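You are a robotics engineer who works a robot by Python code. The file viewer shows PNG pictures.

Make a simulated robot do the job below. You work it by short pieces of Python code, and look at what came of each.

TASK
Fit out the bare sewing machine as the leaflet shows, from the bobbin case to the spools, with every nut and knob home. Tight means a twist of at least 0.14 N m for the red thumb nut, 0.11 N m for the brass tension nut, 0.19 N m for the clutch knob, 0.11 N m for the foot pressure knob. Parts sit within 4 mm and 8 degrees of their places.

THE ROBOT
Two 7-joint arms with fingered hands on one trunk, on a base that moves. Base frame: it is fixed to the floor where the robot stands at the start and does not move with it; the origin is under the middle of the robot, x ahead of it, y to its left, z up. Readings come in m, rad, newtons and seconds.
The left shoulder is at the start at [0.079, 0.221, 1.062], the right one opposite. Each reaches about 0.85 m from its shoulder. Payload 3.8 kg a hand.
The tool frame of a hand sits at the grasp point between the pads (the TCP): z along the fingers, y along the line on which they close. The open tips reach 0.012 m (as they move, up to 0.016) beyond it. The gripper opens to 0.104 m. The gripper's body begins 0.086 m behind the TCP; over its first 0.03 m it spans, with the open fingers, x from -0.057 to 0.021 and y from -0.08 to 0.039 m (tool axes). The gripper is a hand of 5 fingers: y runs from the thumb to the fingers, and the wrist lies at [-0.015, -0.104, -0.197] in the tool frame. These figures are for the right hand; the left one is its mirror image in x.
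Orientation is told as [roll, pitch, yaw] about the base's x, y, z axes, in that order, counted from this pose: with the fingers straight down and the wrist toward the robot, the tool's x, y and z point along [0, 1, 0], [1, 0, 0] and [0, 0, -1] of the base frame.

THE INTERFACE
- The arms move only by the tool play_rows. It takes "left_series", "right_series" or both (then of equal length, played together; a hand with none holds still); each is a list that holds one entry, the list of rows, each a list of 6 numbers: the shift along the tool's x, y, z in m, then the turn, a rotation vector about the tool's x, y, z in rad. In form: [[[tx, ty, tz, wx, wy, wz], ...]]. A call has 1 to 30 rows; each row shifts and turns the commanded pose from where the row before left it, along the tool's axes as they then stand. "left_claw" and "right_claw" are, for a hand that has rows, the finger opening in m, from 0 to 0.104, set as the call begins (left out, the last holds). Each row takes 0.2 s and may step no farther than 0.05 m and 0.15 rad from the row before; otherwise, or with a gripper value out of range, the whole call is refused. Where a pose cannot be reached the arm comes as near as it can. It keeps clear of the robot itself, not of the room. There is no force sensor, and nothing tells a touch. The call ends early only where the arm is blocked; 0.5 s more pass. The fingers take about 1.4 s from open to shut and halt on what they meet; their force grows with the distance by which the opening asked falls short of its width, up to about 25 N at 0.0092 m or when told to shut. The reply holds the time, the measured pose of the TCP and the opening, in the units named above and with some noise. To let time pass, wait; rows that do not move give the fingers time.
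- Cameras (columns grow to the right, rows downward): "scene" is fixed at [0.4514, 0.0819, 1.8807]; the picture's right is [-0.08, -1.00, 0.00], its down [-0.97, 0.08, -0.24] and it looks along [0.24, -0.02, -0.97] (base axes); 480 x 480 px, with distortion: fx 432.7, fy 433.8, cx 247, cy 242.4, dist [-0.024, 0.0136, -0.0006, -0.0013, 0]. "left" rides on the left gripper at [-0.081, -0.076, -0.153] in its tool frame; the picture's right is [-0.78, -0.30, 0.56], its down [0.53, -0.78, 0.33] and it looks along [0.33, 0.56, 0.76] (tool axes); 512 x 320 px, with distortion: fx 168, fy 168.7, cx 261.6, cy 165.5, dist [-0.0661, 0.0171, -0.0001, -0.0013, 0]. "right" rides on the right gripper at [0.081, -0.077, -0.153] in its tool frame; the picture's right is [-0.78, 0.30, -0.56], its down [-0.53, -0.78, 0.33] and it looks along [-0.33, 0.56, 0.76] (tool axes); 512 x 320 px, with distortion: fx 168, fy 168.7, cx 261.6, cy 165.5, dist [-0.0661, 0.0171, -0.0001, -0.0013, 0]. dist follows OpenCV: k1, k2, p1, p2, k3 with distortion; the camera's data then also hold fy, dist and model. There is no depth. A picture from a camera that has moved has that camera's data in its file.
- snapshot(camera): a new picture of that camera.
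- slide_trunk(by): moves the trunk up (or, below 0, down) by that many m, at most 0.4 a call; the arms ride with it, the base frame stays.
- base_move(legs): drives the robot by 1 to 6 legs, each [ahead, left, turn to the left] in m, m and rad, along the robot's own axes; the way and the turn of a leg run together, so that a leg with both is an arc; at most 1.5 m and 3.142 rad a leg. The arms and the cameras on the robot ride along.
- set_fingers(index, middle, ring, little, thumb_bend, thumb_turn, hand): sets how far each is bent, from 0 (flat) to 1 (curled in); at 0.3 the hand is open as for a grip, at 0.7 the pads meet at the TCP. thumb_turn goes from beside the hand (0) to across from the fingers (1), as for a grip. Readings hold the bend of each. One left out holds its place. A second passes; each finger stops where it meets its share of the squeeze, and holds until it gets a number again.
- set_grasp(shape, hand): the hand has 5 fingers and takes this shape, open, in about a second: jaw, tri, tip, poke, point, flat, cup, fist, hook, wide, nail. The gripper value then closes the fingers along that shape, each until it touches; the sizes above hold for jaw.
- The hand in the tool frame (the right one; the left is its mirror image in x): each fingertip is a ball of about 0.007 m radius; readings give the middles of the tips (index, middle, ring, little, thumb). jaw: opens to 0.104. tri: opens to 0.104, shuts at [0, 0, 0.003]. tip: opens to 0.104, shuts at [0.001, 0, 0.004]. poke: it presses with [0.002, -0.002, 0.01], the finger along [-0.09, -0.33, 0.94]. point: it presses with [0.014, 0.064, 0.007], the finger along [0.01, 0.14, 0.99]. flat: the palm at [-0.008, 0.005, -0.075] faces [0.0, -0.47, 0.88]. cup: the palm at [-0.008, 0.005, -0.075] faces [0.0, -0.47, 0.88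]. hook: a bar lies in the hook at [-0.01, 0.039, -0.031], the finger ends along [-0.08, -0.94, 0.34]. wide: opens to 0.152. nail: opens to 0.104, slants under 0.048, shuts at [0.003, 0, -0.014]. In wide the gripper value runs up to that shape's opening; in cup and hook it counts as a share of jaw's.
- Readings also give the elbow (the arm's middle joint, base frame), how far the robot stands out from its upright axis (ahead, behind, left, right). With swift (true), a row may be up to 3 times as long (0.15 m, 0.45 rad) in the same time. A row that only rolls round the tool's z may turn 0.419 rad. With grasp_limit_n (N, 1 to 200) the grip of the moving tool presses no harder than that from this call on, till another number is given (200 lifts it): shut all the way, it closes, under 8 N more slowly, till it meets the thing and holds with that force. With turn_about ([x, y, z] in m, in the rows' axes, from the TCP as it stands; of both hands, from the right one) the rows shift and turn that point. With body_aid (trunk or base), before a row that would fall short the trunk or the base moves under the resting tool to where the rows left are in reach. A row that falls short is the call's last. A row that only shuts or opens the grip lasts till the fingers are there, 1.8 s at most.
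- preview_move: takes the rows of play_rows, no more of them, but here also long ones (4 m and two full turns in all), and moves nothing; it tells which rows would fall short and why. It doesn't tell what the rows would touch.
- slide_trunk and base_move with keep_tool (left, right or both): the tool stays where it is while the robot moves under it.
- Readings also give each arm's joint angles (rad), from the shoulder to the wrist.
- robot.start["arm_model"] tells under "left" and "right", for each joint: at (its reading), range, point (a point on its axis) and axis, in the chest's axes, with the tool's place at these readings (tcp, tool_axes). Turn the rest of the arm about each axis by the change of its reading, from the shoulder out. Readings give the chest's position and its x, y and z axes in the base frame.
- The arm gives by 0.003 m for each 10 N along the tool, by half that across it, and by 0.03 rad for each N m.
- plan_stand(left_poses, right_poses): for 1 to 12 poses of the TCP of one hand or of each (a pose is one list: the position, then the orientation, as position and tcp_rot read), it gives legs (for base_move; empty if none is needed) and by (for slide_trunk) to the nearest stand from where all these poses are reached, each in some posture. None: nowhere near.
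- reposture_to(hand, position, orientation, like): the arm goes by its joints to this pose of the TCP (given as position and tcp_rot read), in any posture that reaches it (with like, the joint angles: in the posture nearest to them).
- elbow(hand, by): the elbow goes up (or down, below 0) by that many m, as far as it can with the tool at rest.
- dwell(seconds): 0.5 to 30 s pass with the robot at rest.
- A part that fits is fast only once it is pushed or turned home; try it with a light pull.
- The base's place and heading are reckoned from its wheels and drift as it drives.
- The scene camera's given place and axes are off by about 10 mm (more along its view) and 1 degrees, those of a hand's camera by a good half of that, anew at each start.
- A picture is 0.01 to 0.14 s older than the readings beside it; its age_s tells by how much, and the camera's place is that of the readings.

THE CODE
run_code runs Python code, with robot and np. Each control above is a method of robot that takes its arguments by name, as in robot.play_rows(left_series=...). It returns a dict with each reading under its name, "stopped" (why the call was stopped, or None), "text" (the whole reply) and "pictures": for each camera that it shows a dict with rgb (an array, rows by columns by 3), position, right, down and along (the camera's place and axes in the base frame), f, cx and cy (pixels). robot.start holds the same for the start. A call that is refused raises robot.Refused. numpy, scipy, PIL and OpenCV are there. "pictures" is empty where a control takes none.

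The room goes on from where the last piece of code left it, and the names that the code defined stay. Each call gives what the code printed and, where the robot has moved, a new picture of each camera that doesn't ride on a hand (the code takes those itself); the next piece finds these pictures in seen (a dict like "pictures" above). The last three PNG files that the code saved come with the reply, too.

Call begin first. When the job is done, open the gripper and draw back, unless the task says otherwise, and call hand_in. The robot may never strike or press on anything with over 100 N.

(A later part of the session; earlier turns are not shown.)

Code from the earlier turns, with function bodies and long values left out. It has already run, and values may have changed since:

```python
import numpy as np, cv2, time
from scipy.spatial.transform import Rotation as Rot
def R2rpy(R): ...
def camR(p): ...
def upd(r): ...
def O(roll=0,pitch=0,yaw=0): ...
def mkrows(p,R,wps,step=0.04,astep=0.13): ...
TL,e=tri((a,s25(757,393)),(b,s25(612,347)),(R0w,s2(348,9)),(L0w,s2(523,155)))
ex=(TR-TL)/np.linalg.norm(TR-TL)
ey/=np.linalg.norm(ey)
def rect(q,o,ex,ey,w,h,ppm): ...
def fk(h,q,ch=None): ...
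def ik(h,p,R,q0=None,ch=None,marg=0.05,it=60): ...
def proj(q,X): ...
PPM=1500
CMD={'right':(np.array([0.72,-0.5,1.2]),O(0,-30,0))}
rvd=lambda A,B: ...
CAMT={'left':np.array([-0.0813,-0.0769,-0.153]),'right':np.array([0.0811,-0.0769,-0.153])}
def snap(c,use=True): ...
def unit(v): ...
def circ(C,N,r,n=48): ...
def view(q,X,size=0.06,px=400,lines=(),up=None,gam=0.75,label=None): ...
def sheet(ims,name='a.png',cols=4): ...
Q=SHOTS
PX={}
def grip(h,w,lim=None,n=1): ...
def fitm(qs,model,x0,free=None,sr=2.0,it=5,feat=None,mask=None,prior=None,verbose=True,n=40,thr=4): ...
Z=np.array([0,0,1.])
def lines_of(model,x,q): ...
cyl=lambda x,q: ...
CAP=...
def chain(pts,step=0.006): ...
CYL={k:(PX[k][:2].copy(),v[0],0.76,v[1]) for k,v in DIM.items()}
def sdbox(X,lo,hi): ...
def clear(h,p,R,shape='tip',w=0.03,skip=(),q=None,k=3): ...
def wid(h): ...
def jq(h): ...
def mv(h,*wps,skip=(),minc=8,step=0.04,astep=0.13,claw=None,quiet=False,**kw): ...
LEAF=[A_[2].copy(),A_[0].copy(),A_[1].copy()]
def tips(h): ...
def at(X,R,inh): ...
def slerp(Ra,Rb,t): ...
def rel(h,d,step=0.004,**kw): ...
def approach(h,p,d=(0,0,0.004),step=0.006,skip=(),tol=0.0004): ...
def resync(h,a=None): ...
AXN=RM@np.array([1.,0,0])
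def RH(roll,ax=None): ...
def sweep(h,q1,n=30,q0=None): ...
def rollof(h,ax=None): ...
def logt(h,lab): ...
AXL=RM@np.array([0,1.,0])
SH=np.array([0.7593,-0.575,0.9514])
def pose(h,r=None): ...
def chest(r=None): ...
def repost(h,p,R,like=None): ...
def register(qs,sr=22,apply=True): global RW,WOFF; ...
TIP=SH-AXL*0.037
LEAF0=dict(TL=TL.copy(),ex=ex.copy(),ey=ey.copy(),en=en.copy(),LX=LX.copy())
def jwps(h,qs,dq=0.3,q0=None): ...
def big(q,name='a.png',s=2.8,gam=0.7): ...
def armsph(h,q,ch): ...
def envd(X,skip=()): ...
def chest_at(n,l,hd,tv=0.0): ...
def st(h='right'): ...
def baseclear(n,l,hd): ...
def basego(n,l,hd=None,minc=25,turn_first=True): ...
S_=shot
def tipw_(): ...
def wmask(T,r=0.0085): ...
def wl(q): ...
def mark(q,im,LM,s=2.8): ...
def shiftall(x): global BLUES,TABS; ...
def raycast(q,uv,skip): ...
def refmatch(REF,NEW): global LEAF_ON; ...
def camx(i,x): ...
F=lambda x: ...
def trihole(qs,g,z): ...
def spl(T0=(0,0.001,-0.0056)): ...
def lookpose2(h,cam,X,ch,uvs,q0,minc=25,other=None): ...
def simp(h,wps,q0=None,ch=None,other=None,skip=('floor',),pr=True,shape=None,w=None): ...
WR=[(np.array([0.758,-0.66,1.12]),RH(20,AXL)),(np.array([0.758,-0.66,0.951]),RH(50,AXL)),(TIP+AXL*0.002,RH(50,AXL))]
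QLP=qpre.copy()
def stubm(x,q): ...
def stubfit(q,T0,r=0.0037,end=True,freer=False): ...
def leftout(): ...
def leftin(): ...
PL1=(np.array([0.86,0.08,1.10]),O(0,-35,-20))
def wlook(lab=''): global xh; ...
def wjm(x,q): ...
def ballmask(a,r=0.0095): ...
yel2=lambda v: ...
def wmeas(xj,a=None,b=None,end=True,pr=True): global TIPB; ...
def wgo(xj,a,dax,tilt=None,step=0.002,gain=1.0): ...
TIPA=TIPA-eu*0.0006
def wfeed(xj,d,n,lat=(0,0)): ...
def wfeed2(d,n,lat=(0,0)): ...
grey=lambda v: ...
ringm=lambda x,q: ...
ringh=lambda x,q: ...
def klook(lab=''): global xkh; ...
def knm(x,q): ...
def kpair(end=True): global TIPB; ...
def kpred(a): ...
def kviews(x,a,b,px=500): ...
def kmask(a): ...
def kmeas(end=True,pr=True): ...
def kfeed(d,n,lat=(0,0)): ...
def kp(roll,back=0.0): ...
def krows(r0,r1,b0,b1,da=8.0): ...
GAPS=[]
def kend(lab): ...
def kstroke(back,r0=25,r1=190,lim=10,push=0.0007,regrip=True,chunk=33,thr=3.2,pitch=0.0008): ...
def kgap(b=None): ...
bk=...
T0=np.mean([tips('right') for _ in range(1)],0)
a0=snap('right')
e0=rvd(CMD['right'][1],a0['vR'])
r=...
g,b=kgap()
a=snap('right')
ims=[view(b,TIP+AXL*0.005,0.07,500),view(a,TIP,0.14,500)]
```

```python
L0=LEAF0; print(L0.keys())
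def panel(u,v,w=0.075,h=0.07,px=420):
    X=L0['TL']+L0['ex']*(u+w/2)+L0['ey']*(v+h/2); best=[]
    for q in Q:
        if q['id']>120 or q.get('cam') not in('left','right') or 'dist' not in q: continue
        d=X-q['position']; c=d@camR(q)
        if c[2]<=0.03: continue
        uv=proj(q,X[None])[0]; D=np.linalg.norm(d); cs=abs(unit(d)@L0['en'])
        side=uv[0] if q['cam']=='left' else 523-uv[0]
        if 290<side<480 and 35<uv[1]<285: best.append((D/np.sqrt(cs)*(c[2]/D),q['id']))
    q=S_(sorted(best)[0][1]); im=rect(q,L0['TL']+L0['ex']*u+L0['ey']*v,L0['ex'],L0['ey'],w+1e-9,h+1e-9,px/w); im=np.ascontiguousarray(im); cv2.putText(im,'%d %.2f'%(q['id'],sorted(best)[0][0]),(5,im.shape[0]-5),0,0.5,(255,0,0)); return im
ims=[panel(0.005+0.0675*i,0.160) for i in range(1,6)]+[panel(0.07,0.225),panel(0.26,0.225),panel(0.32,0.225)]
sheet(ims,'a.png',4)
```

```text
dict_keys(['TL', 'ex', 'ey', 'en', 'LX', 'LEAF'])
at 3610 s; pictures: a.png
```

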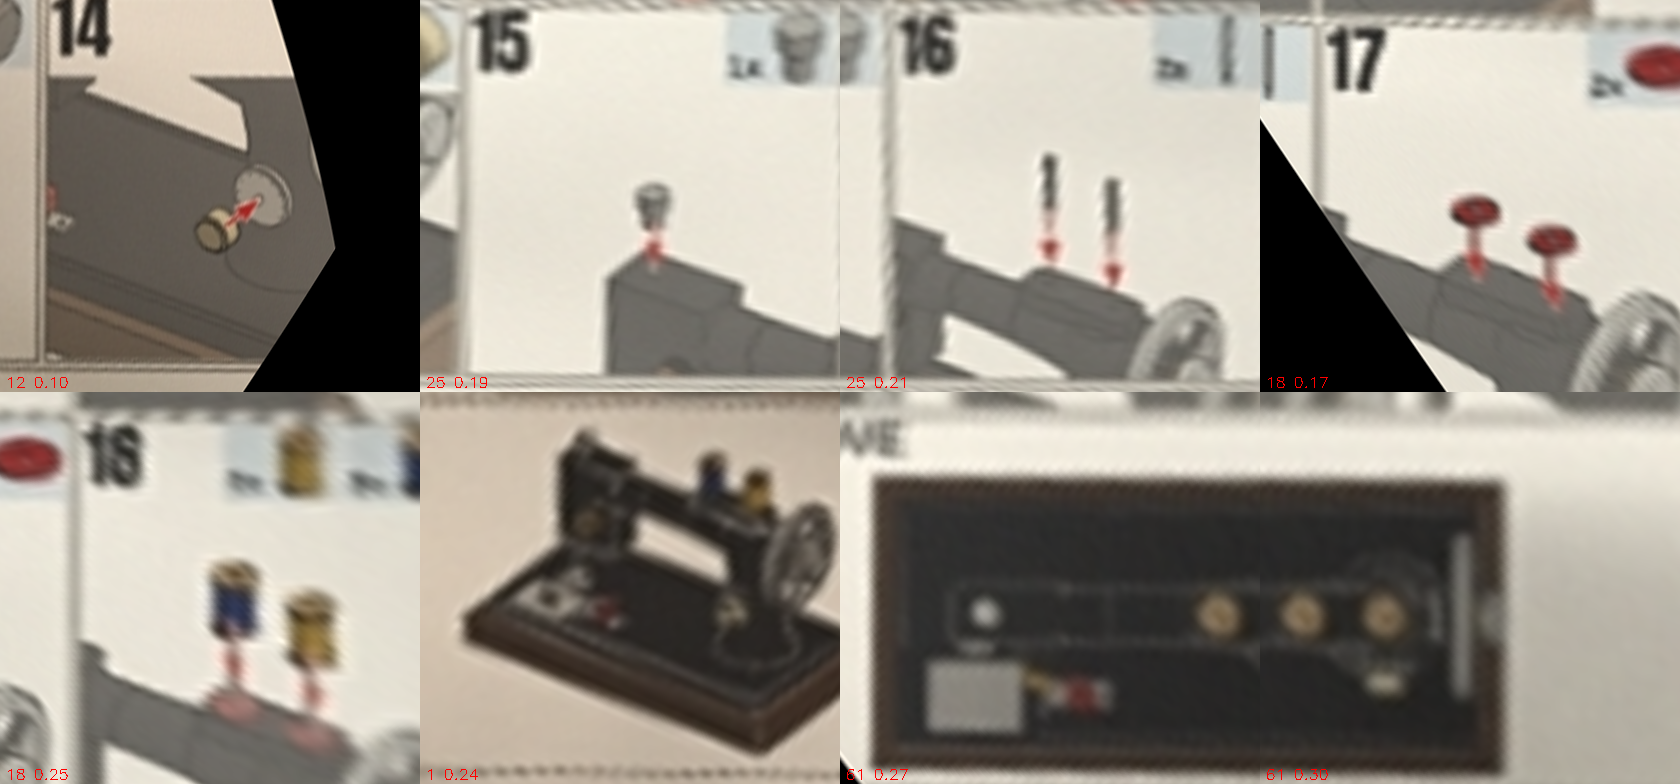

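```python
DT=np.array([0.711,-0.5317,0.8816]); pD=DT+AXN*0.001
for h in ('left','right'):
    print(h,[(r,clear(h,pD,RH(r),'tri',0.03,skip=('dial','pillar'),k=1)[0][:2]) for r in range(0,360,30)])
def sol(h,p,R,ch,seeds,skip=('floor','dial','pillar')):
    out=[]
    for q0 in seeds:
        q,e=ik(h,p,R,np.array(q0,float),ch,marg=0.12)
        if e>1e-3: continue
        X,a_,N,pts=armsph(h,q,ch); m=np.array([n=='arm' for n in N]); D=envd(X[m],skip); c=min((round(float((d-a_[m]).min())*1e3),k_) for k_,d in D.items())
        F=np.array(chain([(*pts[5],0.04),(*(0.3*pts[5]+0.7*pts[3]),0.04),(*pts[3],0.06)])); cb=(sdbox((F[:,:3]-ch[0])@ch[1],[-0.15,-0.15,-0.2],[0.16,0.15,0.2])-F[:,3]).min()*1e3
        out.append((c,round(cb),q.round(2),pts[3].round(2)))
    return sorted(out,key=lambda t:-min(t[0][0],t[1]+20))
SEEDS={'left':[[0.5,1.0,0.5,2,1.4,-1.1,0],[1.2,0,-1,1.5,-0.6,-1.2,0],[1.7,-0.2,-1.4,1.4,0,-1.6,0],[1,0,0.5,1.5,0,-0.5,0]],'right':[[0.7,0.9,-0.3,2,1,-1,0.5],[1.4,0.5,-1,1.9,1,-1.3,0.8],[0.3,0.5,0.2,2,0,-0.5,0]]}
for B in [(0.27,-0.30,-15),(0.16,-0.22,-15),(0.14,-0.22,0)]:
    ch=chest_at(*B,0.15); print(B,baseclear(*B)[0])
    for h,rolls in (('left',(120,150,180,240,270)),('right',(30,60,90,120,150,210))):
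        for r in rolls:
            s=sol(h,pD,RH(r),ch,SEEDS[h])
            if s: print('  ',h,r,s[0])
```

```text
left [(0, (-0.0, 'table')), (30, (-6.2, 'table')), (60, (-6.9, 'table')), (90, (13.6, 'table')), (120, (25.9, 'bed')), (150, (13.9, 'bed')), (180, (13.1, 'bed')), (210, (9.0, 'bed')), (240, (3.5, 'bed')), (270, (12.1, 'bed')), (300, (18.2, 'bed')), (330, (3.6, 'table'))]
right [(0, (0.2, 'table')), (30, (3.1, 'table')), (60, (18.2, 'bed')), (90, (12.1, 'bed')), (120, (3.5, 'bed')), (150, (9.0, 'bed')), (180, (13.1, 'bed')), (210, (13.9, 'bed')), (240, (21.7, 'wheelM')), (270, (14.4, 'table')), (300, (-6.3, 'table')), (330, (-6.8, 'table'))]
(0.27, -0.3, -15) (86, 'stool')
   left 120 ((50, 'head'), 55, array([ 1.61,  0.14, -1.79,  2.05,  0.01, -1.58, -0.3 ]), array([ 0.69, -0.17,  0.99]))
   left 150 ((40, 'head'), 58, array([ 1.49,  0.03, -1.61,  1.91,  0.22, -1.78, -0.9 ]), array([ 0.67, -0.2 ,  0.97]))
   left 180 ((52, 'head'), 72, array([ 1.85, -0.18, -1.81,  1.69,  0.79, -1.83, -1.03]), array([ 0.66, -0.26,  1.07]))
   right 30 ((15, 'table'), 4, array([-0.32, -0.28, -0.19,  2.11, -0.14,  0.56,  0.4 ]), array([ 0.19, -0.42,  0.81]))
   right 60 ((35, 'table'), 21, array([ 0.11,  0.46, -0.79,  2.17, -1.62, -1.2 ,  2.65]), array([ 0.25, -0.64,  0.79]))
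   right 90 ((77, 'table'), -9, array([ 0.08,  0.32, -0.76,  2.27, -1.33, -1.26,  2.76]), array([ 0.25, -0.6 ,  0.78]))
   right 120 ((124, 'table'), -22, array([ 0.08,  0.21, -0.7 ,  2.39, -0.98, -1.35,  2.88]), array([ 0.26, -0.57,  0.77]))
(0.16, -0.22, -15) (93, 'stool')
   left 120 ((135, 'tnut'), 118, array([ 1.62,  0.01, -1.71,  1.54,  0.07, -1.2 , -0.39]), array([ 0.57, -0.13,  1.  ]))
   left 150 ((143, 'tnut'), 106, array([ 1.55, -0.13, -1.55,  1.37,  0.28, -1.41, -1.05]), array([ 0.55, -0.16,  0.99]))
   right 30 ((15, 'table'), 11, array([ 0.15, -0.28,  0.05,  1.79, -0.28,  0.45,  0.63]), array([ 0.21, -0.38,  0.78]))
   right 60 ((35, 'table'), 69, array([ 0.26,  0.25, -0.45,  1.88, -1.56, -0.81,  2.71]), array([ 0.2 , -0.52,  0.78]))
   right 90 ((77, 'table'), 49, array([ 0.29,  0.18, -0.46,  1.99, -1.11, -0.97,  2.69]), array([ 0.21, -0.5 ,  0.77]))
   right 120 ((126, 'table'), 49, array([ 0.35,  0.17, -0.43,  2.09, -0.67, -1.18,  2.78]), array([ 0.23, -0.51,  0.78]))
   right 150 ((157, 'table'), 38, array([ 0.39,  0.08, -0.28,  2.15, -0.26, -1.31,  2.88]), array([ 0.25, -0.49,  0.78]))
   right 210 ((147, 'wheelM'), 199, array([ 1.1 ,  1.15, -1.03,  2.1 ,  0.89, -0.62, -2.07]), array([ 0.23, -0.73,  0.98]))
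(0.14, -0.22, 0) (131, 'stool')
   right 30 ((15, 'table'), 18, array([ 0.1 , -0.28,  0.33,  1.91, -0.27,  0.44,  0.69]), array([ 0.21, -0.37,  0.78]))
   right 60 ((35, 'table'), 16, array([ 0.05, -0.23,  0.14,  2.01,  1.05,  0.36, -0.2 ]), array([ 0.2 , -0.38,  0.78]))
   right 90 ((77, 'table'), 120, array([ 0.19,  0.56, -0.34,  2.13, -0.96, -1.24,  2.87]), array([ 0.24, -0.59,  0.81]))
   right 120 ((126, 'table'), 98, array([ 0.19,  0.36, -0.17,  2.24, -0.6 , -1.25,  2.88]), array([ 0.23, -0.54,  0.79]))
   right 150 ((156, 'table'), 69, array([ 0.23,  0.15,  0.03,  2.3 , -0.21, -1.33,  2.88]), array([ 0.25, -0.49,  0.77]))
   right 210 ((147, 'wheelM'), 224, array([ 0.64,  1.63, -0.69,  2.22,  0.74, -0.39, -1.7 ]), array([ 0.24, -0.73,  1.07]))
at 3610 s; pictures: none, as the robot has not moved
```

```python
upd(robot.set_grasp(shape='tri',hand='left')); grip('left',0.042,200)
CK=np.array(PX['cream'][:3]); print(CK,CYL['cream'])
for yaw in (-20,0,20):
    Rc=O(0,0,yaw); print(yaw); simp('left',[(np.array([0.72,0.12,0.98]),O(0,-10,yaw)),(CK+Z*0.06,Rc),(CK,Rc)],skip=('floor','cream','board','table'))
```

```text
[0.6355 0.149  0.7859] (array([0.6355, 0.149 ]), 0.013, 0.76, 0.787)
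-20
[0.72 0.12 0.98] [  0. -10. -20.] e 0.0000 dq 0.08 [-0.05  0.79  1.35  2.1   1.41 -1.83 -0.28] elb [0.42 0.12 0.88] (63, 'side') chest 239 other 999
[0.636 0.149 0.846] [  0.   0. -20.] e 0.0000 dq 0.05 [-0.23  0.4   1.41  2.19  1.28 -1.85 -0.61] elb [0.34 0.06 0.83] (59, 'disc2') chest 158 other 999
[0.636 0.149 0.786] [  0.   0. -20.] e 0.0000 dq 0.05 [-0.25  0.27  1.32  2.16  1.19 -1.73 -0.74] elb [0.32 0.03 0.82] (16, 'disc2') chest 130 other 999
0
[0.72 0.12 0.98] [  0. -10.   0.] e 0.0000 dq 0.08 [-0.1   0.75  1.35  2.27  1.18 -1.8   0.03] elb [0.41 0.12 0.88] (63, 'side') chest 231 other 999
[0.636 0.149 0.846] [0. 0. 0.] e 0.0000 dq 0.05 [-0.26  0.32  1.4   2.33  1.1  -1.75 -0.31] elb [0.32 0.04 0.83] (56, 'side') chest 140 other 999
[0.636 0.149 0.786] [0. 0. 0.] e 0.0000 dq 0.05 [-0.28  0.18  1.3   2.29  1.01 -1.61 -0.43] elb [0.3  0.   0.81] (18, 'disc2') chest 108 other 999
20
[0.72 0.12 0.98] [  0. -10.  20.] e 0.0000 dq 0.08 [-0.13  0.77  1.29  2.4   0.93 -1.85  0.37] elb [0.41 0.12 0.88] (63, 'side') chest 235 other 999
[0.636 0.149 0.846] [ 0.  0. 20.] e 0.0000 dq 0.06 [-0.31  0.28  1.35  2.45  0.89 -1.7   0.03] elb [0.3  0.03 0.83] (55, 'side') chest 130 other 999
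[0.636 0.149 0.786] [ 0.  0. 20.] e 0.0000 dq 0.06 [-0.34  0.13  1.23  2.41  0.78 -1.52 -0.06] elb [ 0.28 -0.01  0.82] (17, 'disc2') chest 95 other 999
at 3615 s; pictures: scene
```

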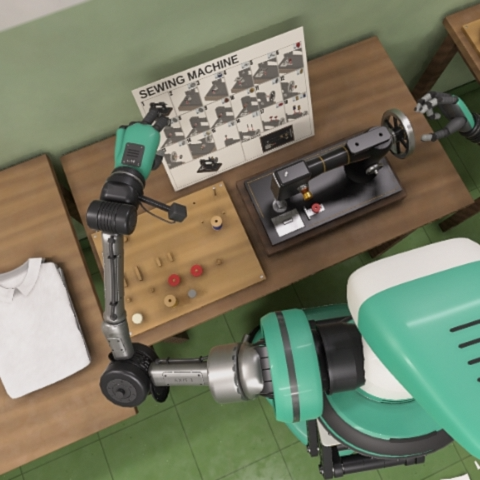

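```python
Rc=O(0,0,-10); CQ=[]
mv('left',(np.array([0.72,0.12,0.98]),O(0,-10,-10)),step=0.03); st('left')
for d in ([0.04,0.035,0.07],[-0.02,0.03,0.06],[0,0,0.035]):
    mv('left',(CK+d,Rc),step=0.02,quiet=True,minc=5); grip('left',0.042); CQ.append(snap('left'))
st('left'); print([q['nm'] for q in CQ])
xc=np.r_[CK,0.0125,0.011]
cream=lambda v:v[...,2]*1.0
for k in range(2): xc=fitm(CQ,lambda x,q:[(circ(x[:3],Z,x[3]),'hull',1)],xc,free=[0,1,2,3],feat=cream,sr=2)
sheet([view(q,CK-Z*0.004,0.05,400,lines_of(cyl,xc,q),gam=1.0) for q in CQ]+[view(q,CK-Z*0.004,0.05,400,gam=1.3) for q in CQ],'b.png',3)
```

```text
mv left (63.3, 'side', 'arm') (577.1, 'index', 'index')
[0.72  0.12  0.978] [  0. -10. -10.] [-0.14  0.77  1.38  2.19  1.33 -1.76 -0.12] elb [0.4  0.12 0.89] [(64, 'side', 'arm'), (135, 'sideleg', 'arm')] 1.0718
[0.635 0.148 0.821] [ -0.1   0.1 -10.1] [-0.38  0.32  1.36  2.25  1.23 -1.64 -0.48] elb [0.29 0.05 0.84] [(23, 'cream', 'mid'), (36, 'board', 'mid')] 1.0711
[0, 0, 0]
fit [0.6369 0.1493 0.7877 0.0128 0.011 ] n 146 med px 0.08
fit [0.6369 0.1493 0.7877 0.0128 0.011 ] n 146 med px 0.15
at 3623 s; pictures: scene, b.png
```

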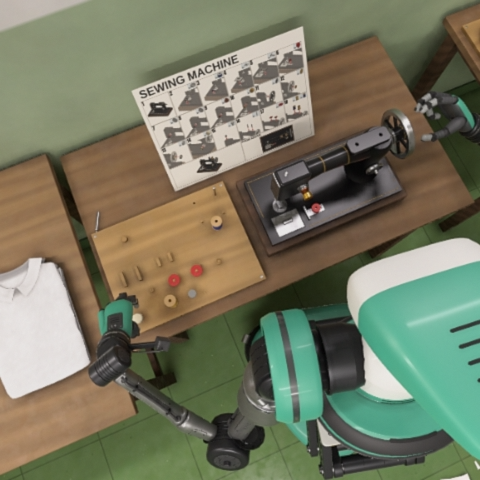

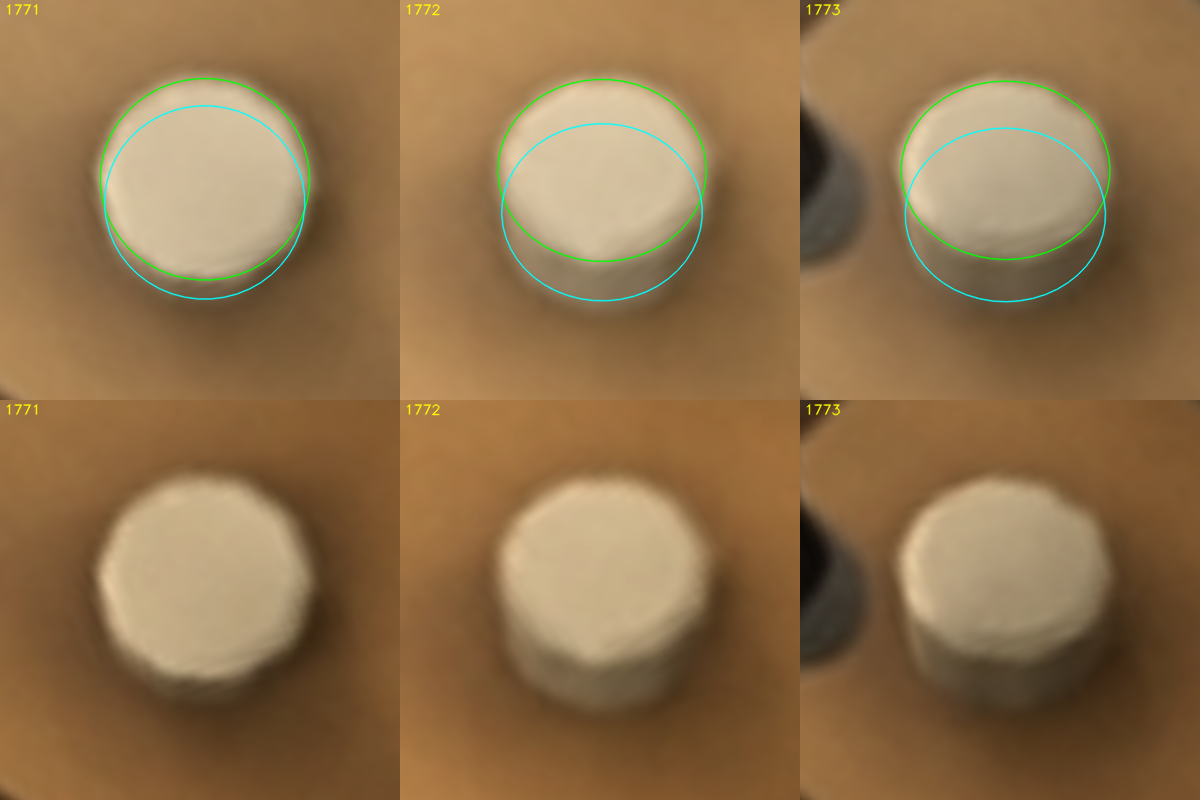

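```python
ims=[]; CT=xc[:3].copy(); TPc=np.array([0.0,0.0005,0.0037])
grip('left',0.038)
a=approach('left',at(np.r_[CT[:2],0.7835],Rc,TPc),d=(0,0,0.01),tol=0.0005)
y=fitm([a],lambda x,q:[(circ(x[:3],Z,x[3]),'hull',1)],xc,free=[0,1],feat=cream,sr=2,mask=wmask(tips('left')[[0,1,4]],0.01)); print('in tool',(a['vR'].T@(y[:3]-a['vp'])*1e3).round(1),(tips('left')[[0,1,4]]*1e3).round(1).tolist()); ims.append(view(a,CT,0.07,400,gam=0.9))
grip('left',0.0,8); grip('left',0.0,8,2)
xch=np.r_[a['vR'].T@(y[:3]-a['vp']),0,0,0.0128,0.0135]
def cylh(x,q):
    a=q.get('hand',q); C=a['vp']+a['vR']@x[:3]; z=a['vR']@unit([x[3],x[4],1]); return [(circ(C,z,x[5],60),'all',0),(circ(C+z*x[6],z,x[5]-0.0003,60),'hull',0),(circ(C,z,x[5],60),'hull',0)]
def clook(lab=''):
    global xch
    a=snap('left'); T=tips('left')[[0,1,4]]; xch=fitm([a],lambda x,q:[(cylh(x,q)[0][0],'hull',1)],xch,free=[0,1],feat=cream,mask=wmask(T[2:],0.011),sr=2,verbose=False); print(lab,a['id'],(xch[:3]*1e3).round(1),'w %.1f'%(wid('left')*1e3),(T*1e3).round(1).tolist())
    ims.append(view(a,a['vp']+a['vR']@[0,0,0.004],0.06,400,lines_of(cylh,xch,a)[:2],gam=0.9)); return a
clook('shut'); rel('left',[0,0,0.005],step=0.002); clook('5'); rel('left',[0,0,0.02],step=0.004); upd(robot.dwell(seconds=2)); clook('25')
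sheet(ims,'b.png',4)
```

```text
settle err mm [ 0.44 -0.4   0.17] nm 0 it 1
fit [0.6363 0.1489 0.7877 0.0128 0.011 ] n 43 med px 0.07
in tool [-0.8  0.5 -0.6] [[-8.7, 25.3, 3.7], [8.7, 25.5, 4.6], [-0.1, -26.9, 3.0]]
shut 1778 [-1.1  1.  -0.6] w 19.6 [[-8.8, 17.1, 4.2], [9.2, 15.5, 3.7], [0.3, -16.9, 3.6]]
5 1779 [-1.2  0.9 -0.6] w 19.6 [[-8.2, 16.9, 3.7], [8.7, 15.9, 2.1], [0.3, -16.9, 3.6]]
25 1780 [-1.1  0.9 -0.6] w 19.6 [[-8.2, 16.9, 3.7], [8.7, 15.9, 2.1], [0.3, -16.9, 3.6]]
at 3634 s; pictures: scene, b.png
```

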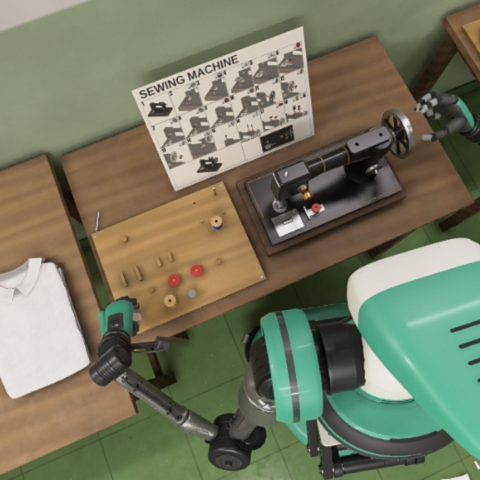

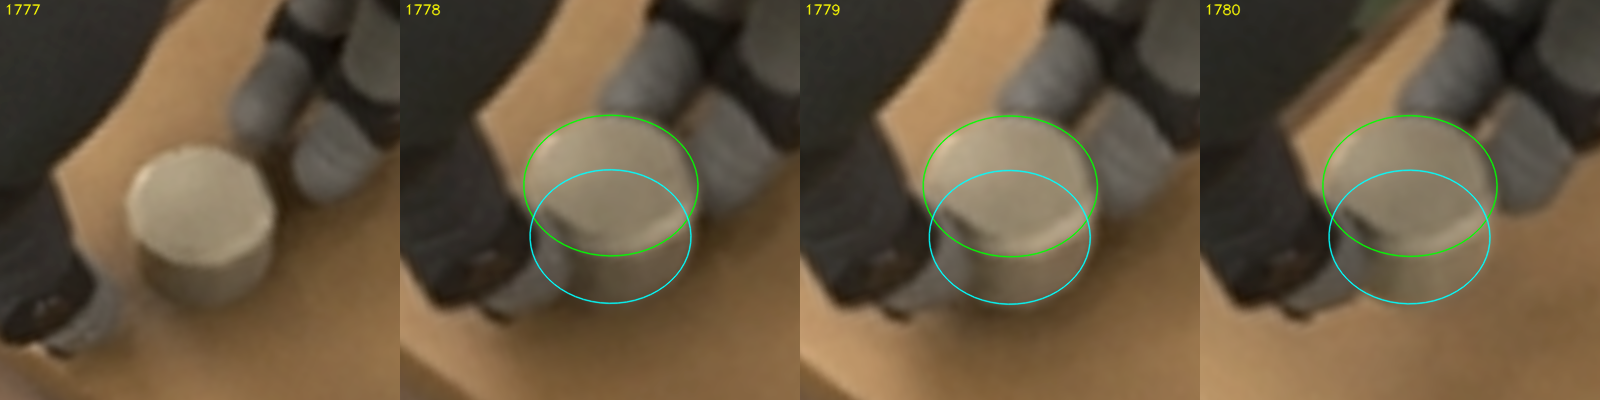

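```python
CYL.pop('cream',None); CIN=np.array([-0.001,0.0008,0.013])
mv('left',(np.array([0.66,0.14,0.90]),Rc),(np.array([0.76,0.10,1.02]),O(0,-20,-15)),PL1,step=0.03); st('left')
B=(0.225,-0.275,-15); print(baseclear(*B)); ch=chest_at(*B,0.15); RD=RH(120)
for dn in (0.04,0.0,-0.01):
    s=sol('left',at(DT-AXN*dn,RD,CIN),RD,ch,SEEDS['left']); print(dn,s[:1])
qD=s[0][2]; Xl,al,_,_=armsph('left',qD,ch)
cands=[]
for cam in ([0.70,-0.72,0.885],[0.70,-0.76,0.885],[0.69,-0.70,0.90]):
    for q0 in ([0.73,0.52,-0.06,1.2,2.44,-1.4,-0.51],[0.9,1.0,-0.5,1.5,2.1,-1.2,1.0],[0.3,0.5,0.2,2,0,-0.5,0]):
        cands+=[(cam,)+t for t in lookpose2('right',cam,DT,ch,[(140,160),(120,230),(100,100),(80,170)],np.array(q0),other=(Xl,al),minc=20)]
for t in sorted(cands,key=lambda t:-min(t[1],t[2]+20))[:8]: print(t[0],t[1],t[2],t[3],t[4].round(2),np.degrees(R2rpy(t[5])).round(0),t[6].round(2))
```

```text
mv left (35.2, 'disc2', 'mid') (649.9, 'arm', 'arm')
[0.86  0.081 1.102] [ -0.4 -34.8 -19.7] [-0.04  1.1   1.16  1.9   1.5  -1.22 -0.15] elb [0.46 0.16 0.96] [(103, 'side', 'arm'), (132, 'shirt', 'arm')] 1.0723
[(78, 'stool'), (212, 'legFL')]
0.04 [((86, 'head'), 53, array([ 1.6 ,  0.05, -1.78,  1.97,  0.03, -1.59, -0.3 ]), array([ 0.63, -0.17,  0.99]))]
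0.0 [((92, 'head'), 90, array([ 1.62,  0.12, -1.76,  1.92,  0.03, -1.47, -0.33]), array([ 0.64, -0.15,  1.  ]))]
-0.01 [((93, 'head'), 99, array([ 1.62,  0.13, -1.76,  1.9 ,  0.04, -1.44, -0.33]), array([ 0.64, -0.15,  1.  ]))]
[0.7, -0.76, 0.885] 53 266 (80, 170) [ 0.57 -0.63  0.88] [-127.   67.  157.] [ 1.47  1.14 -1.48  1.36  2.54 -1.89  1.49]
[0.7, -0.76, 0.885] 53 266 (80, 170) [ 0.57 -0.63  0.88] [-127.   67.  157.] [ 1.47  1.14 -1.48  1.36  2.54 -1.89  1.49]
[0.7, -0.76, 0.885] 53 266 (80, 170) [ 0.57 -0.63  0.88] [-127.   67.  157.] [ 1.48  1.14 -1.5   1.36 -0.59  1.88 -1.66]
[0.7, -0.76, 0.885] 44 259 (100, 100) [ 0.56 -0.63  0.88] [175.  66. 108.] [ 1.63  1.08 -1.83  1.25 -0.37  1.89 -2.16]
[0.7, -0.72, 0.885] 42 254 (100, 100) [ 0.56 -0.59  0.88] [176.  66. 108.] [ 1.01  1.05 -0.95  1.4   2.5  -1.89  1.29]
[0.7, -0.72, 0.885] 42 254 (100, 100) [ 0.56 -0.59  0.88] [176.  66. 108.] [ 1.01  1.05 -0.95  1.4   2.5  -1.89  1.29]
[0.7, -0.72, 0.885] 42 254 (100, 100) [ 0.56 -0.59  0.88] [176.  66. 108.] [ 1.01  1.05 -0.95  1.4  -0.64  1.89 -1.85]
[0.69, -0.7, 0.9] 39 238 (80, 170) [ 0.64 -0.55  1.01] [-104.    4.  165.] [ 1.32  0.93 -1.06  1.35 -0.14  1.89 -0.12]
at 3638 s; pictures: scene
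```

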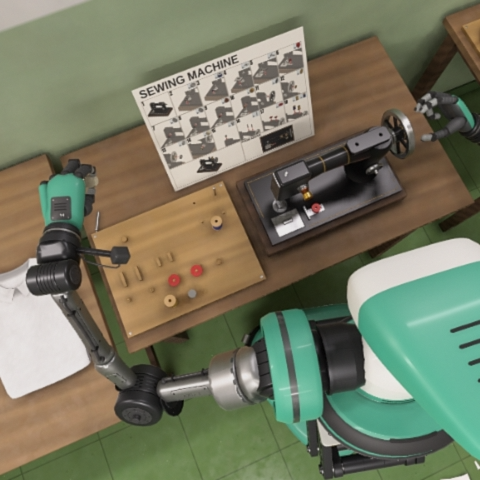

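```python
mv('right',(np.array([0.78,-0.72,0.95]),RH(55,AXL)),step=0.02,quiet=True)
basego(0.225,-0.275,None,minc=35)
x=register([snap('left',False),snap('right',False)])
for h in CMD: resync(h)
Ro=RH(55,AXL); po=np.array([0.703,-0.785,0.89])-Ro@CAMT['right']; print(po)
simp('right',[(po+[0,-0.02,0],Ro),(po,Ro)],other=(Xl,al))
mv('right',(po+[0,-0.02,0],Ro),(po,Ro),step=0.02,minc=12); st('right')
b=snap('right'); big(b,'a.png'); sheet([view(b,DT,0.06,500,gam=0.6)],'b.png',1)
gD=(at(DT-AXN*0.04,RD,CIN),RD); s=sol('left',*gD,chest(),[qD]); qD4=s[0][2]; print(s)
q0=jq('left')
for dv in ([0.3,0.2,0,0,0,0,0],[0.45,0.2,0,-0.1,0,0,0]):
    qm=(q0+qD4)/2+np.array(dv); print(qm.round(2),sweep('left',qm,20,q0),sweep('left',qD4,20,qm),fk('left',qm)[0].round(2),fk('left',qm)[2][3].round(2))
```

```text
base clr (65, 'knobM:right')
None [ 0.223 -0.276 -0.27 ]
reg [-0.36  1.    0.29] n [134, 7] med px 0.03 nuis [ 0.  -0.  -0.4  0.4 -0.1  0.1 -0.   0.  -0.1  0.1  0.2  0.1]
[ 0.8139 -0.633   0.8677]
[ 0.814 -0.653  0.868] [ 90. -35.  -1.] e 0.0431 dq 0.33 [ 1.33  0.32 -0.31  0.1   2.35 -1.71 -0.84] elb [ 0.47 -0.66  0.96] (9, 'table') chest 161 other 92
[ 0.814 -0.633  0.868] [ 90. -35.  -1.] e 0.0378 dq 0.02 [ 1.33  0.29 -0.35  0.1   2.39 -1.69 -0.86] elb [ 0.47 -0.65  0.95] (1, 'table') chest 157 other 87
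Traceback (most recent call last):
  File "code784", line 7, in <module>
    mv('right',(po+[0,-0.02,0],Ro),(po,Ro),step=0.02,minc=12); st('right')
    ~~^^^^^^^^^^^^^^^^^^^^^^^^^^^^^^^^^^^^^^^^^^^^^^^^^^^^^^^
  File "code37", line 23, in mv
    if c[0]<minc or ch[0]<10: raise RuntimeError('clearance %s %s'%(c,ch))
                              ^^^^^^^^^^^^^^^^^^^^^^^^^^^^^^^^^^^^^^^^^^^^
RuntimeError: clearance (-7.4, 'table', 'wrist') (699.2, 'arm', 'cam')
at 3641 s; pictures: scene
```

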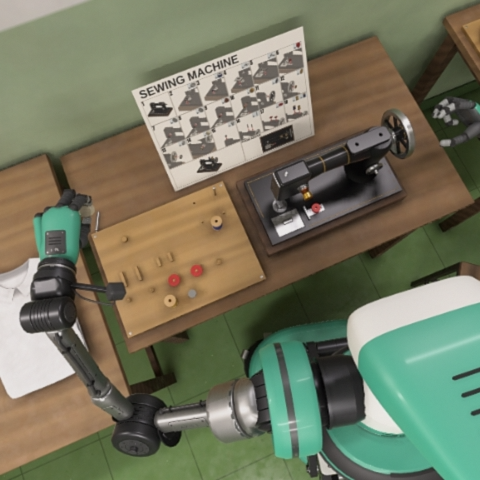

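```python
cands=[]
for cam in ([0.69,-0.78,0.93],[0.69,-0.76,0.95],[0.685,-0.80,0.92],[0.69,-0.72,0.99]):
    cands+=[(cam,)+t for t in lookpose2('right',cam,DT,chest(),[(140,160),(120,230),(100,100),(80,170),(150,260)],jq('right'),other=(Xl,al),minc=22)]
for t in sorted(cands,key=lambda t:np.abs(t[6]-jq('right')).sum())[:10]: print(t[0],t[1],t[2],t[3],t[4].round(2),np.degrees(R2rpy(t[5])).round(0),t[6].round(2))
print(jq('right'))
```

```text
[0.685, -0.8, 0.92] 22 172 (150, 260) [ 0.8  -0.66  0.85] [ 88. -11.  -8.] [ 0.95  0.5  -0.27  0.77  2.25 -1.26 -0.31]
[0.69, -0.78, 0.93] 29 171 (150, 260) [ 0.8  -0.65  0.85] [ 85. -12.  -6.] [ 0.94  0.5  -0.28  0.85  2.22 -1.22 -0.31]
[0.69, -0.76, 0.95] 45 180 (120, 230) [ 0.8  -0.65  0.85] [ 68. -18.   0.] [ 1.01  0.54 -0.34  0.88  2.09 -1.23 -0.44]
[0.69, -0.78, 0.93] 42 174 (120, 230) [ 0.8  -0.66  0.84] [ 74. -19.  -1.] [ 1.07  0.48 -0.31  0.67  2.14 -1.33 -0.54]
[0.685, -0.8, 0.92] 32 175 (120, 230) [ 0.8  -0.67  0.84] [ 77. -19.  -3.] [ 1.12  0.47 -0.3   0.53  2.17 -1.39 -0.58]
[0.69, -0.78, 0.93] 33 164 (150, 260) [ 0.81 -0.64  0.89] [ 85. -32.  -2.] [ 1.17  0.38 -0.23  0.48  2.27 -1.47 -0.7 ]
[0.69, -0.76, 0.95] 39 177 (150, 260) [ 0.8  -0.63  0.86] [ 79. -12.  -5.] [ 0.91  0.55 -0.31  1.    2.17 -1.14 -0.26]
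[0.69, -0.76, 0.95] 33 189 (80, 170) [ 0.8  -0.67  0.82] [ 50. -18.  10.] [ 1.11  0.58 -0.43  0.79  1.94 -1.29 -0.6 ]
[0.69, -0.76, 0.95] 36 170 (120, 230) [ 0.82 -0.64  0.88] [ 64. -37.   8.] [ 1.18  0.42 -0.28  0.59  2.14 -1.42 -0.83]
[0.69, -0.72, 0.99] 37 194 (140, 160) [ 0.78 -0.64  0.85] [ 40. -15.  24.] [ 1.17  0.6  -0.52  0.95  1.86 -1.39 -0.57]
[ 0.983  0.552 -0.117  0.824  2.407 -1.56  -0.485]
at 3641 s; pictures: none, as the robot has not moved
```

```python
t=[t for t in cands if t[0]==[0.69,-0.76,0.95] and t[3]==(120,230) and t[1]>=44][0]; GO=(t[4],t[5])
Wo=[(GO[0]+[-0.02,-0.04,0.05],slerp(CMD['right'][1],GO[1],0.6)),GO]; simp('right',Wo,other=(Xl,al))
mv('right',*Wo,step=0.02,minc=20); st('right')
b=snap('right'); big(b,'a.png'); sheet([view(b,DT,0.06,500,gam=0.6)],'b.png',1)
gD=(at(DT-AXN*0.04,RD,CIN),RD); s=sol('left',*gD,chest(),[qD]); qD4=s[0][2]; print(s)
q0=jq('left')
for dv in ([0.3,0.2,0,0,0,0,0],[0.45,0.2,0,-0.1,0,0,0]):
    qm=(q0+qD4)/2+np.array(dv); print(qm.round(2),sweep('left',qm,20,q0),sweep('left',qD4,20,qm),fk('left',qm)[0].round(2),fk('left',qm)[2][3].round(2))
```

```text
[ 0.576 -0.667  0.903] [ 76.  46. -16.] e 0.0000 dq 0.13 [-0.3   1.31  0.53  1.89  2.23 -1.16  0.96] elb [ 0.15 -0.78  0.99] (65, 'knobM') chest 188 other 72
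[ 0.596 -0.627  0.853] [ -38.   70. -130.] e 0.0000 dq 0.07 [-0.6   2.1   0.45  1.67  2.61 -1.28  1.52] elb [ 0.3  -0.78  1.15] (57, 'table') chest 257 other 46
mv right (44.1, 'table', 'index') (725.9, 'thumb', 'cam')
[ 0.595 -0.626  0.853] [ -37.4   70.3 -129.9] [-0.65  2.09  0.5   1.65  2.59 -1.28  1.52] elb [ 0.3  -0.78  1.14] [(56, 'table', 'index'), (60, 'plinth', 'index')] 1.0755
[((95, 'head'), 64, array([ 1.59,  0.08, -1.78,  1.95,  0.02, -1.56, -0.31]), array([ 0.63, -0.16,  1.  ]))]
[ 1.07  0.79 -0.32  1.93  0.76 -1.38 -0.24] ((70.5, 'yellow', 'arm', 0.95), 446.5) ((-30.5, 'arm', 'mid', 0.58), 26.3) [ 0.9  -0.18  1.02] [0.58 0.06 0.94]
[ 1.22  0.79 -0.32  1.83  0.76 -1.38 -0.24] ((78.0, 'side', 'arm', 0.26), 486.1) ((-26.0, 'arm', 'thumb', 0.63), 26.3) [ 0.93 -0.16  1.08] [0.59 0.06 0.97]
at 3645 s; pictures: scene, a.png, b.png
```

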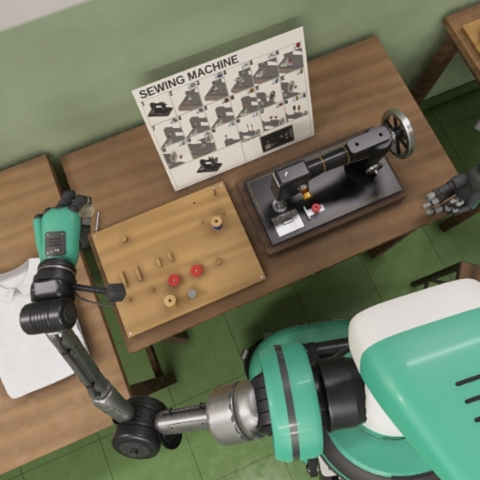

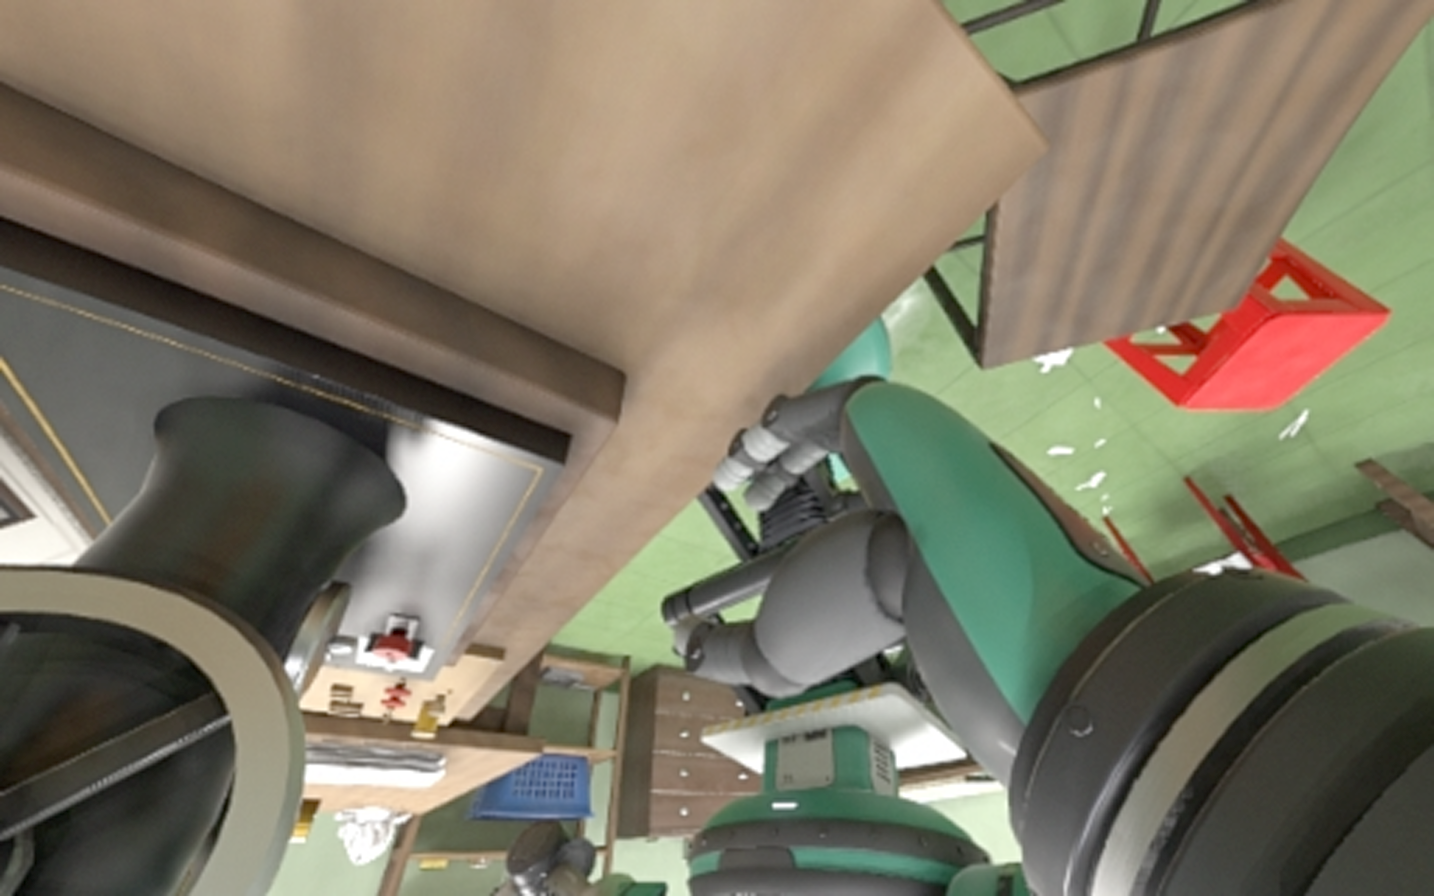

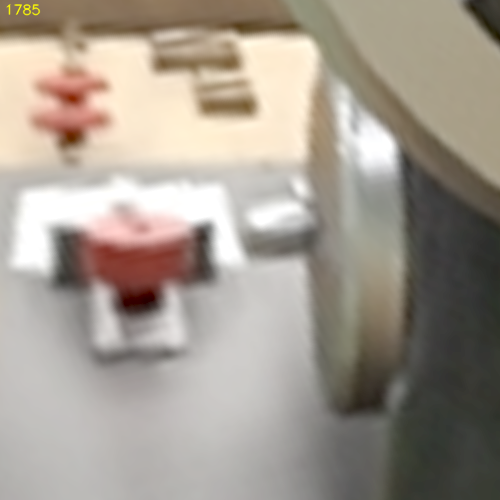

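```python
back=[Wo[0],(np.array([0.74,-0.70,0.95]),RH(55,AXL))]
simp('right',back); mv('right',*back,step=0.02,minc=20); st('right')
t=[t for t in cands if t[0]==[0.69,-0.76,0.95] and t[3]==(120,230) and t[1]>=44 and t[4][0]>0.75][0]; GO=(t[4],t[5])
Wo=[(GO[0]+[-0.01,-0.04,0.05],slerp(CMD['right'][1],GO[1],0.6)),GO]; simp('right',Wo,other=(Xl,al))
mv('right',*Wo,step=0.02,minc=20); st('right')
b=snap('right'); sheet([view(b,DT,0.06,500,gam=1.0)],'b.png',1); print(b['nm'])
Xr,ar,_,_=armsph('right',jq('right'),chest())
gU=(np.array([0.74,-0.47,1.10]),RH(105)@Rot.from_rotvec([0,0,0]).as_matrix()); s=sol('left',*gU,chest(),[qD4,QLP]); print(s); qU=s[0][2]
simp('left',[(np.array([0.665,-0.51,1.05]),RH(112)),(np.array([0.66,-0.53,0.95]),RD),gD],q0=qU,other=(Xr,ar))
q0=jq('left')
for dv in ([0.3,0.2,0,0,0,0,0],[0.45,0.2,0,-0.1,0,0,0]):
    qm=(q0+qU)/2+np.array(dv); print(qm.round(2),sweep('left',qm,20,q0),sweep('left',qU,20,qm),fk('left',qm)[0].round(2),fk('left',qm)[2][3].round(2))
```

```text
[ 0.576 -0.667  0.903] [ 76.  46. -16.] e 0.0000 dq 0.07 [-0.36  1.35  0.54  1.87  2.28 -1.12  0.92] elb [ 0.15 -0.79  1.01] (60, 'table') chest 266 other 999
[ 0.74 -0.7   0.95] [ 90. -35.  -1.] e 0.0001 dq 0.31 [ 1.09  0.57 -0.29  0.65  2.51 -1.59 -0.57] elb [ 0.39 -0.71  0.92] (69, 'knobM') chest 190 other 999
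mv right (49.1, 'table', 'index') (727.6, 'thumb', 'cam')
[ 0.74  -0.698  0.951] [ 90.  -35.4  -0.7] [ 1.07  0.53 -0.16  0.67  2.4  -1.61 -0.54] elb [ 0.4  -0.7   0.92] [(70, 'knobM', 'index'), (75, 'shaft2', 'mid')] 1.0754
[ 0.793 -0.688  0.898] [ 76. -25.   1.] e 0.0001 dq 0.06 [ 1.23  0.49 -0.32  0.46  2.2  -1.5  -0.61] elb [ 0.43 -0.7   0.95] (64, 'knobM') chest 182 other 121
[ 0.803 -0.648  0.848] [ 68. -18.   0.] e 0.0000 dq 0.13 [ 1.02  0.54 -0.37  0.83  2.11 -1.24 -0.47] elb [ 0.39 -0.7   0.9 ] (45, 'bed') chest 180 other 119
mv right (41.3, 'bed', 'thumb') (746.0, 'arm', 'cam')
[ 0.803 -0.648  0.849] [ 68.2 -18.    0.6] [ 1.02  0.55 -0.4   0.83  2.14 -1.23 -0.48] elb [ 0.39 -0.7   0.91] [(44, 'bed', 'thumb'), (46, 'plinth', 'ring')] 1.0756
43
[((161, 'head'), 75, array([ 1.84,  0.43, -1.37,  2.13,  0.34, -1.38, -0.42]), array([ 0.65, -0.06,  1.08])), ((151, 'head'), 75, array([ 1.74,  0.41, -1.28,  2.13,  0.3 , -1.4 , -0.5 ]), array([ 0.65, -0.07,  1.06]))]
[ 0.665 -0.51   1.05 ] [ 90.  22. -91.] e 0.0000 dq 0.05 [ 1.84  0.18 -1.48  2.12  0.3  -1.61 -0.37] elb [ 0.64 -0.14  1.08] (73, 'top') chest 26 other 130
[ 0.66 -0.53  0.95] [ 90.  30. -91.] e 0.0000 dq 0.04 [ 1.75  0.08 -1.68  2.01  0.2  -1.59 -0.34] elb [ 0.63 -0.17  1.04] (44, 'wheelM') chest 30 other 114
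[ 0.658 -0.531  0.883] [ 90.  30. -91.] e 0.0000 dq 0.04 [ 1.66  0.06 -1.82  1.95  0.07 -1.56 -0.24] elb [ 0.63 -0.17  1.01] (42, 'bed') chest 53 other 112
[ 1.19  0.96 -0.11  2.02  0.92 -1.29 -0.29] ((86.4, 'side', 'arm', 0.26), 585.4) ((79.7, 'top', 'index', 1.0), 256.3) [ 0.87 -0.12  1.19] [0.57 0.11 0.99]
[ 1.34  0.96 -0.11  1.92  0.92 -1.29 -0.29] ((87.4, 'side', 'arm', 0.21), 643.9) ((79.7, 'top', 'index', 1.0), 256.3) [ 0.88 -0.09  1.25] [0.58 0.1  1.02]
at 3652 s; pictures: scene, b.png
```

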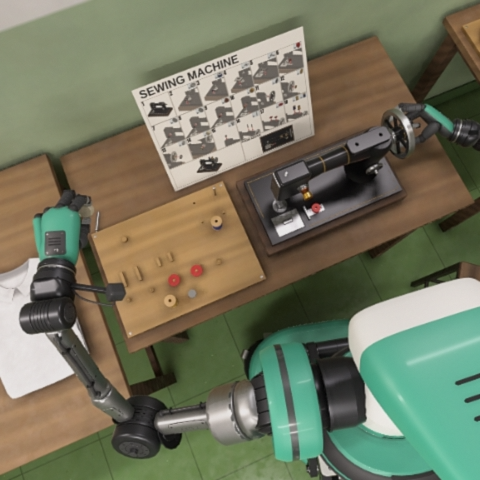

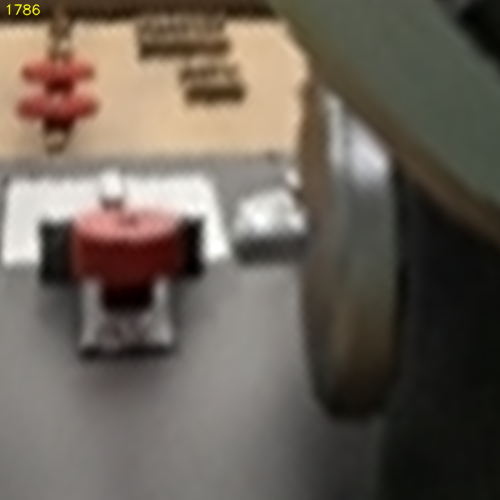

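```python
ims=[]; QD0=jq('left').copy(); QDM=(q0+qU)/2+np.array([0.3,0.2,0,0,0,0,0]); QDU=qU.copy()
r=repost('left',*fk('left',QDM)[:2],like=QDM); assert not r.get('stopped'); assert sweep('left',QDU)[0][0]>50
r=repost('left',*gU,like=QDU); CMD['left']=gU; st('left'); clook('up')
WD=[(np.array([0.67,-0.51,1.05]),RH(112)),(np.array([0.662,-0.53,0.95]),RD),gD]
mv('left',*WD,step=0.02,minc=20); st('left'); grip('left',0.0,8); a=clook('dial'); b=snap('right'); print(a['nm'])
big(a,'a.png'); ims+= [view(a,DT,0.06,400,gam=0.6),view(b,DT-AXN*0.02,0.1,400,gam=0.8)]; sheet(ims,'b.png',4)
```

```text
Traceback (most recent call last):
  File "code788", line 3, in <module>
    r=repost('left',*gU,like=QDU); CMD['left']=gU; st('left'); clook('up')
  File "code218", line 11, in repost
    return upd(robot.reposture_to(**a))
               ~~~~~~~~~~~~~~~~~~^^^^^
Refused: it found no way there; nothing moved
at 3654 s; pictures: scene
```

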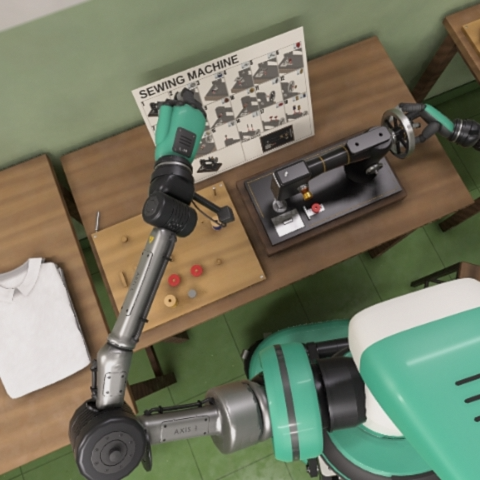

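```python
CMD['left']=pose('left'); st('left')
WD=[(np.array([0.67,-0.51,1.05]),RH(112)),(np.array([0.662,-0.53,0.95]),RD),gD]
Wj=jwps('left',[QDU],dq=0.3)
simp('left',Wj+WD,other=(Xr,ar))
for W_ in (Wj,Wj+WD[:1],Wj+WD):
    print(robot.preview_move(left_series=[mkrows(*CMD['left'],W_,0.05,0.2)])['text'][:300])
```

```text
[ 0.873 -0.117  1.186] [ 44.9 -30.2 -58.2] [ 0.4   2.05  0.22  2.02  1.3  -0.48  0.21] elb [0.43 0.16 1.21] [(243, 'head', 'cam'), (249, 'wall', 'ring')] 1.0756
[ 0.889 -0.048  1.131] [ 43. -29. -51.] e 0.0000 dq 0.08 [ 0.62  1.88 -0.07  2.04  1.15 -0.54  0.18] elb [0.42 0.19 1.16] (193, 'leaf') chest 202 other 292
[ 0.9   -0.065  1.069] [ 43. -25. -52.] e 0.0000 dq 0.07 [ 0.4   1.82  0.02  2.06  0.98 -0.55  0.25] elb [0.45 0.19 1.14] (151, 'leaf') chest 235 other 292
[ 0.901 -0.148  1.035] [ 46. -19. -61.] e 0.0000 dq 0.13 [-0.08  2.01  0.38  2.07  0.76 -0.5   0.51] elb [0.49 0.15 1.19] (125, 'head') chest 203 other 292
[ 0.877 -0.264  1.037] [ 56. -11. -73.] e 0.0000 dq 0.05 [-0.3   2.3   0.61  2.09  0.62 -0.57  0.65] elb [0.53 0.08 1.23] (72, 'head') chest 143 other 292
[ 0.821 -0.378  1.065] [ 70.   1. -85.] e 0.0001 dq 0.10 [-0.48  2.52  0.95  2.11  0.63 -0.81  0.42] elb [0.57 0.02 1.24] (72, 'head') chest 83 other 292
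[ 0.739 -0.47   1.096] [ 90.  15. -91.] e 0.1022 dq 0.27 [-1.1   2.52  1.63  2.18  0.47 -1.34 -0.24] elb [ 0.63 -0.01  1.13] (70, 'top') chest 73 other 267
[ 0.67 -0.51  1.05] [ 90.  22. -91.] e 0.1327 dq 0.22 [-1.1   2.52  1.53  2.37  0.41 -1.2  -0.28] elb [ 0.63 -0.01  1.12] (62, 'top') chest 45 other 222
[ 0.662 -0.53   0.95 ] [ 90.  30. -91.] e 0.1231 dq 0.04 [-1.1   2.52  1.3   2.38  0.3  -1.12 -0.25] elb [ 0.63 -0.01  1.12] (33, 'arm') chest 49 other 222
[ 0.658 -0.531  0.883] [ 90.  30. -91.] e 0.1403 dq 0.04 [-1.1   2.52  1.14  2.38  0.15 -1.07 -0.14] elb [ 0.63 -0.    1.11] (29, 'arm') chest 69 other 222
left hand would fall short: row 15 (row 15: joint 1, 2 at its end (1 is at the shoulder); short by 0.044 m and 0.157 rad; another posture of the arm reaches the last pose; with body_aid the robot looks for a place from which the rows are in reach)
left fingertips at the last pose, as now bent (base 
left hand would fall short: row 15, 16, 17 (row 15: joint 1, 2 at its end (1 is at the shoulder); short by 0.044 m and 0.157 rad; another posture of the arm reaches the last pose; with body_aid the robot looks for a place from which the rows are in reach)
left fingertips at the last pose, as now ben
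left hand would fall short: row 15, 16, 17, 18, 19, 20, 21, 22 (row 15: joint 1, 2 at its end (1 is at the shoulder); short by 0.044 m and 0.157 rad; another posture of the arm reaches the last pose; with body_aid the robot looks for a place from which the rows are in reach)
left fingertips at the l
at 3654 s; pictures: scene
```

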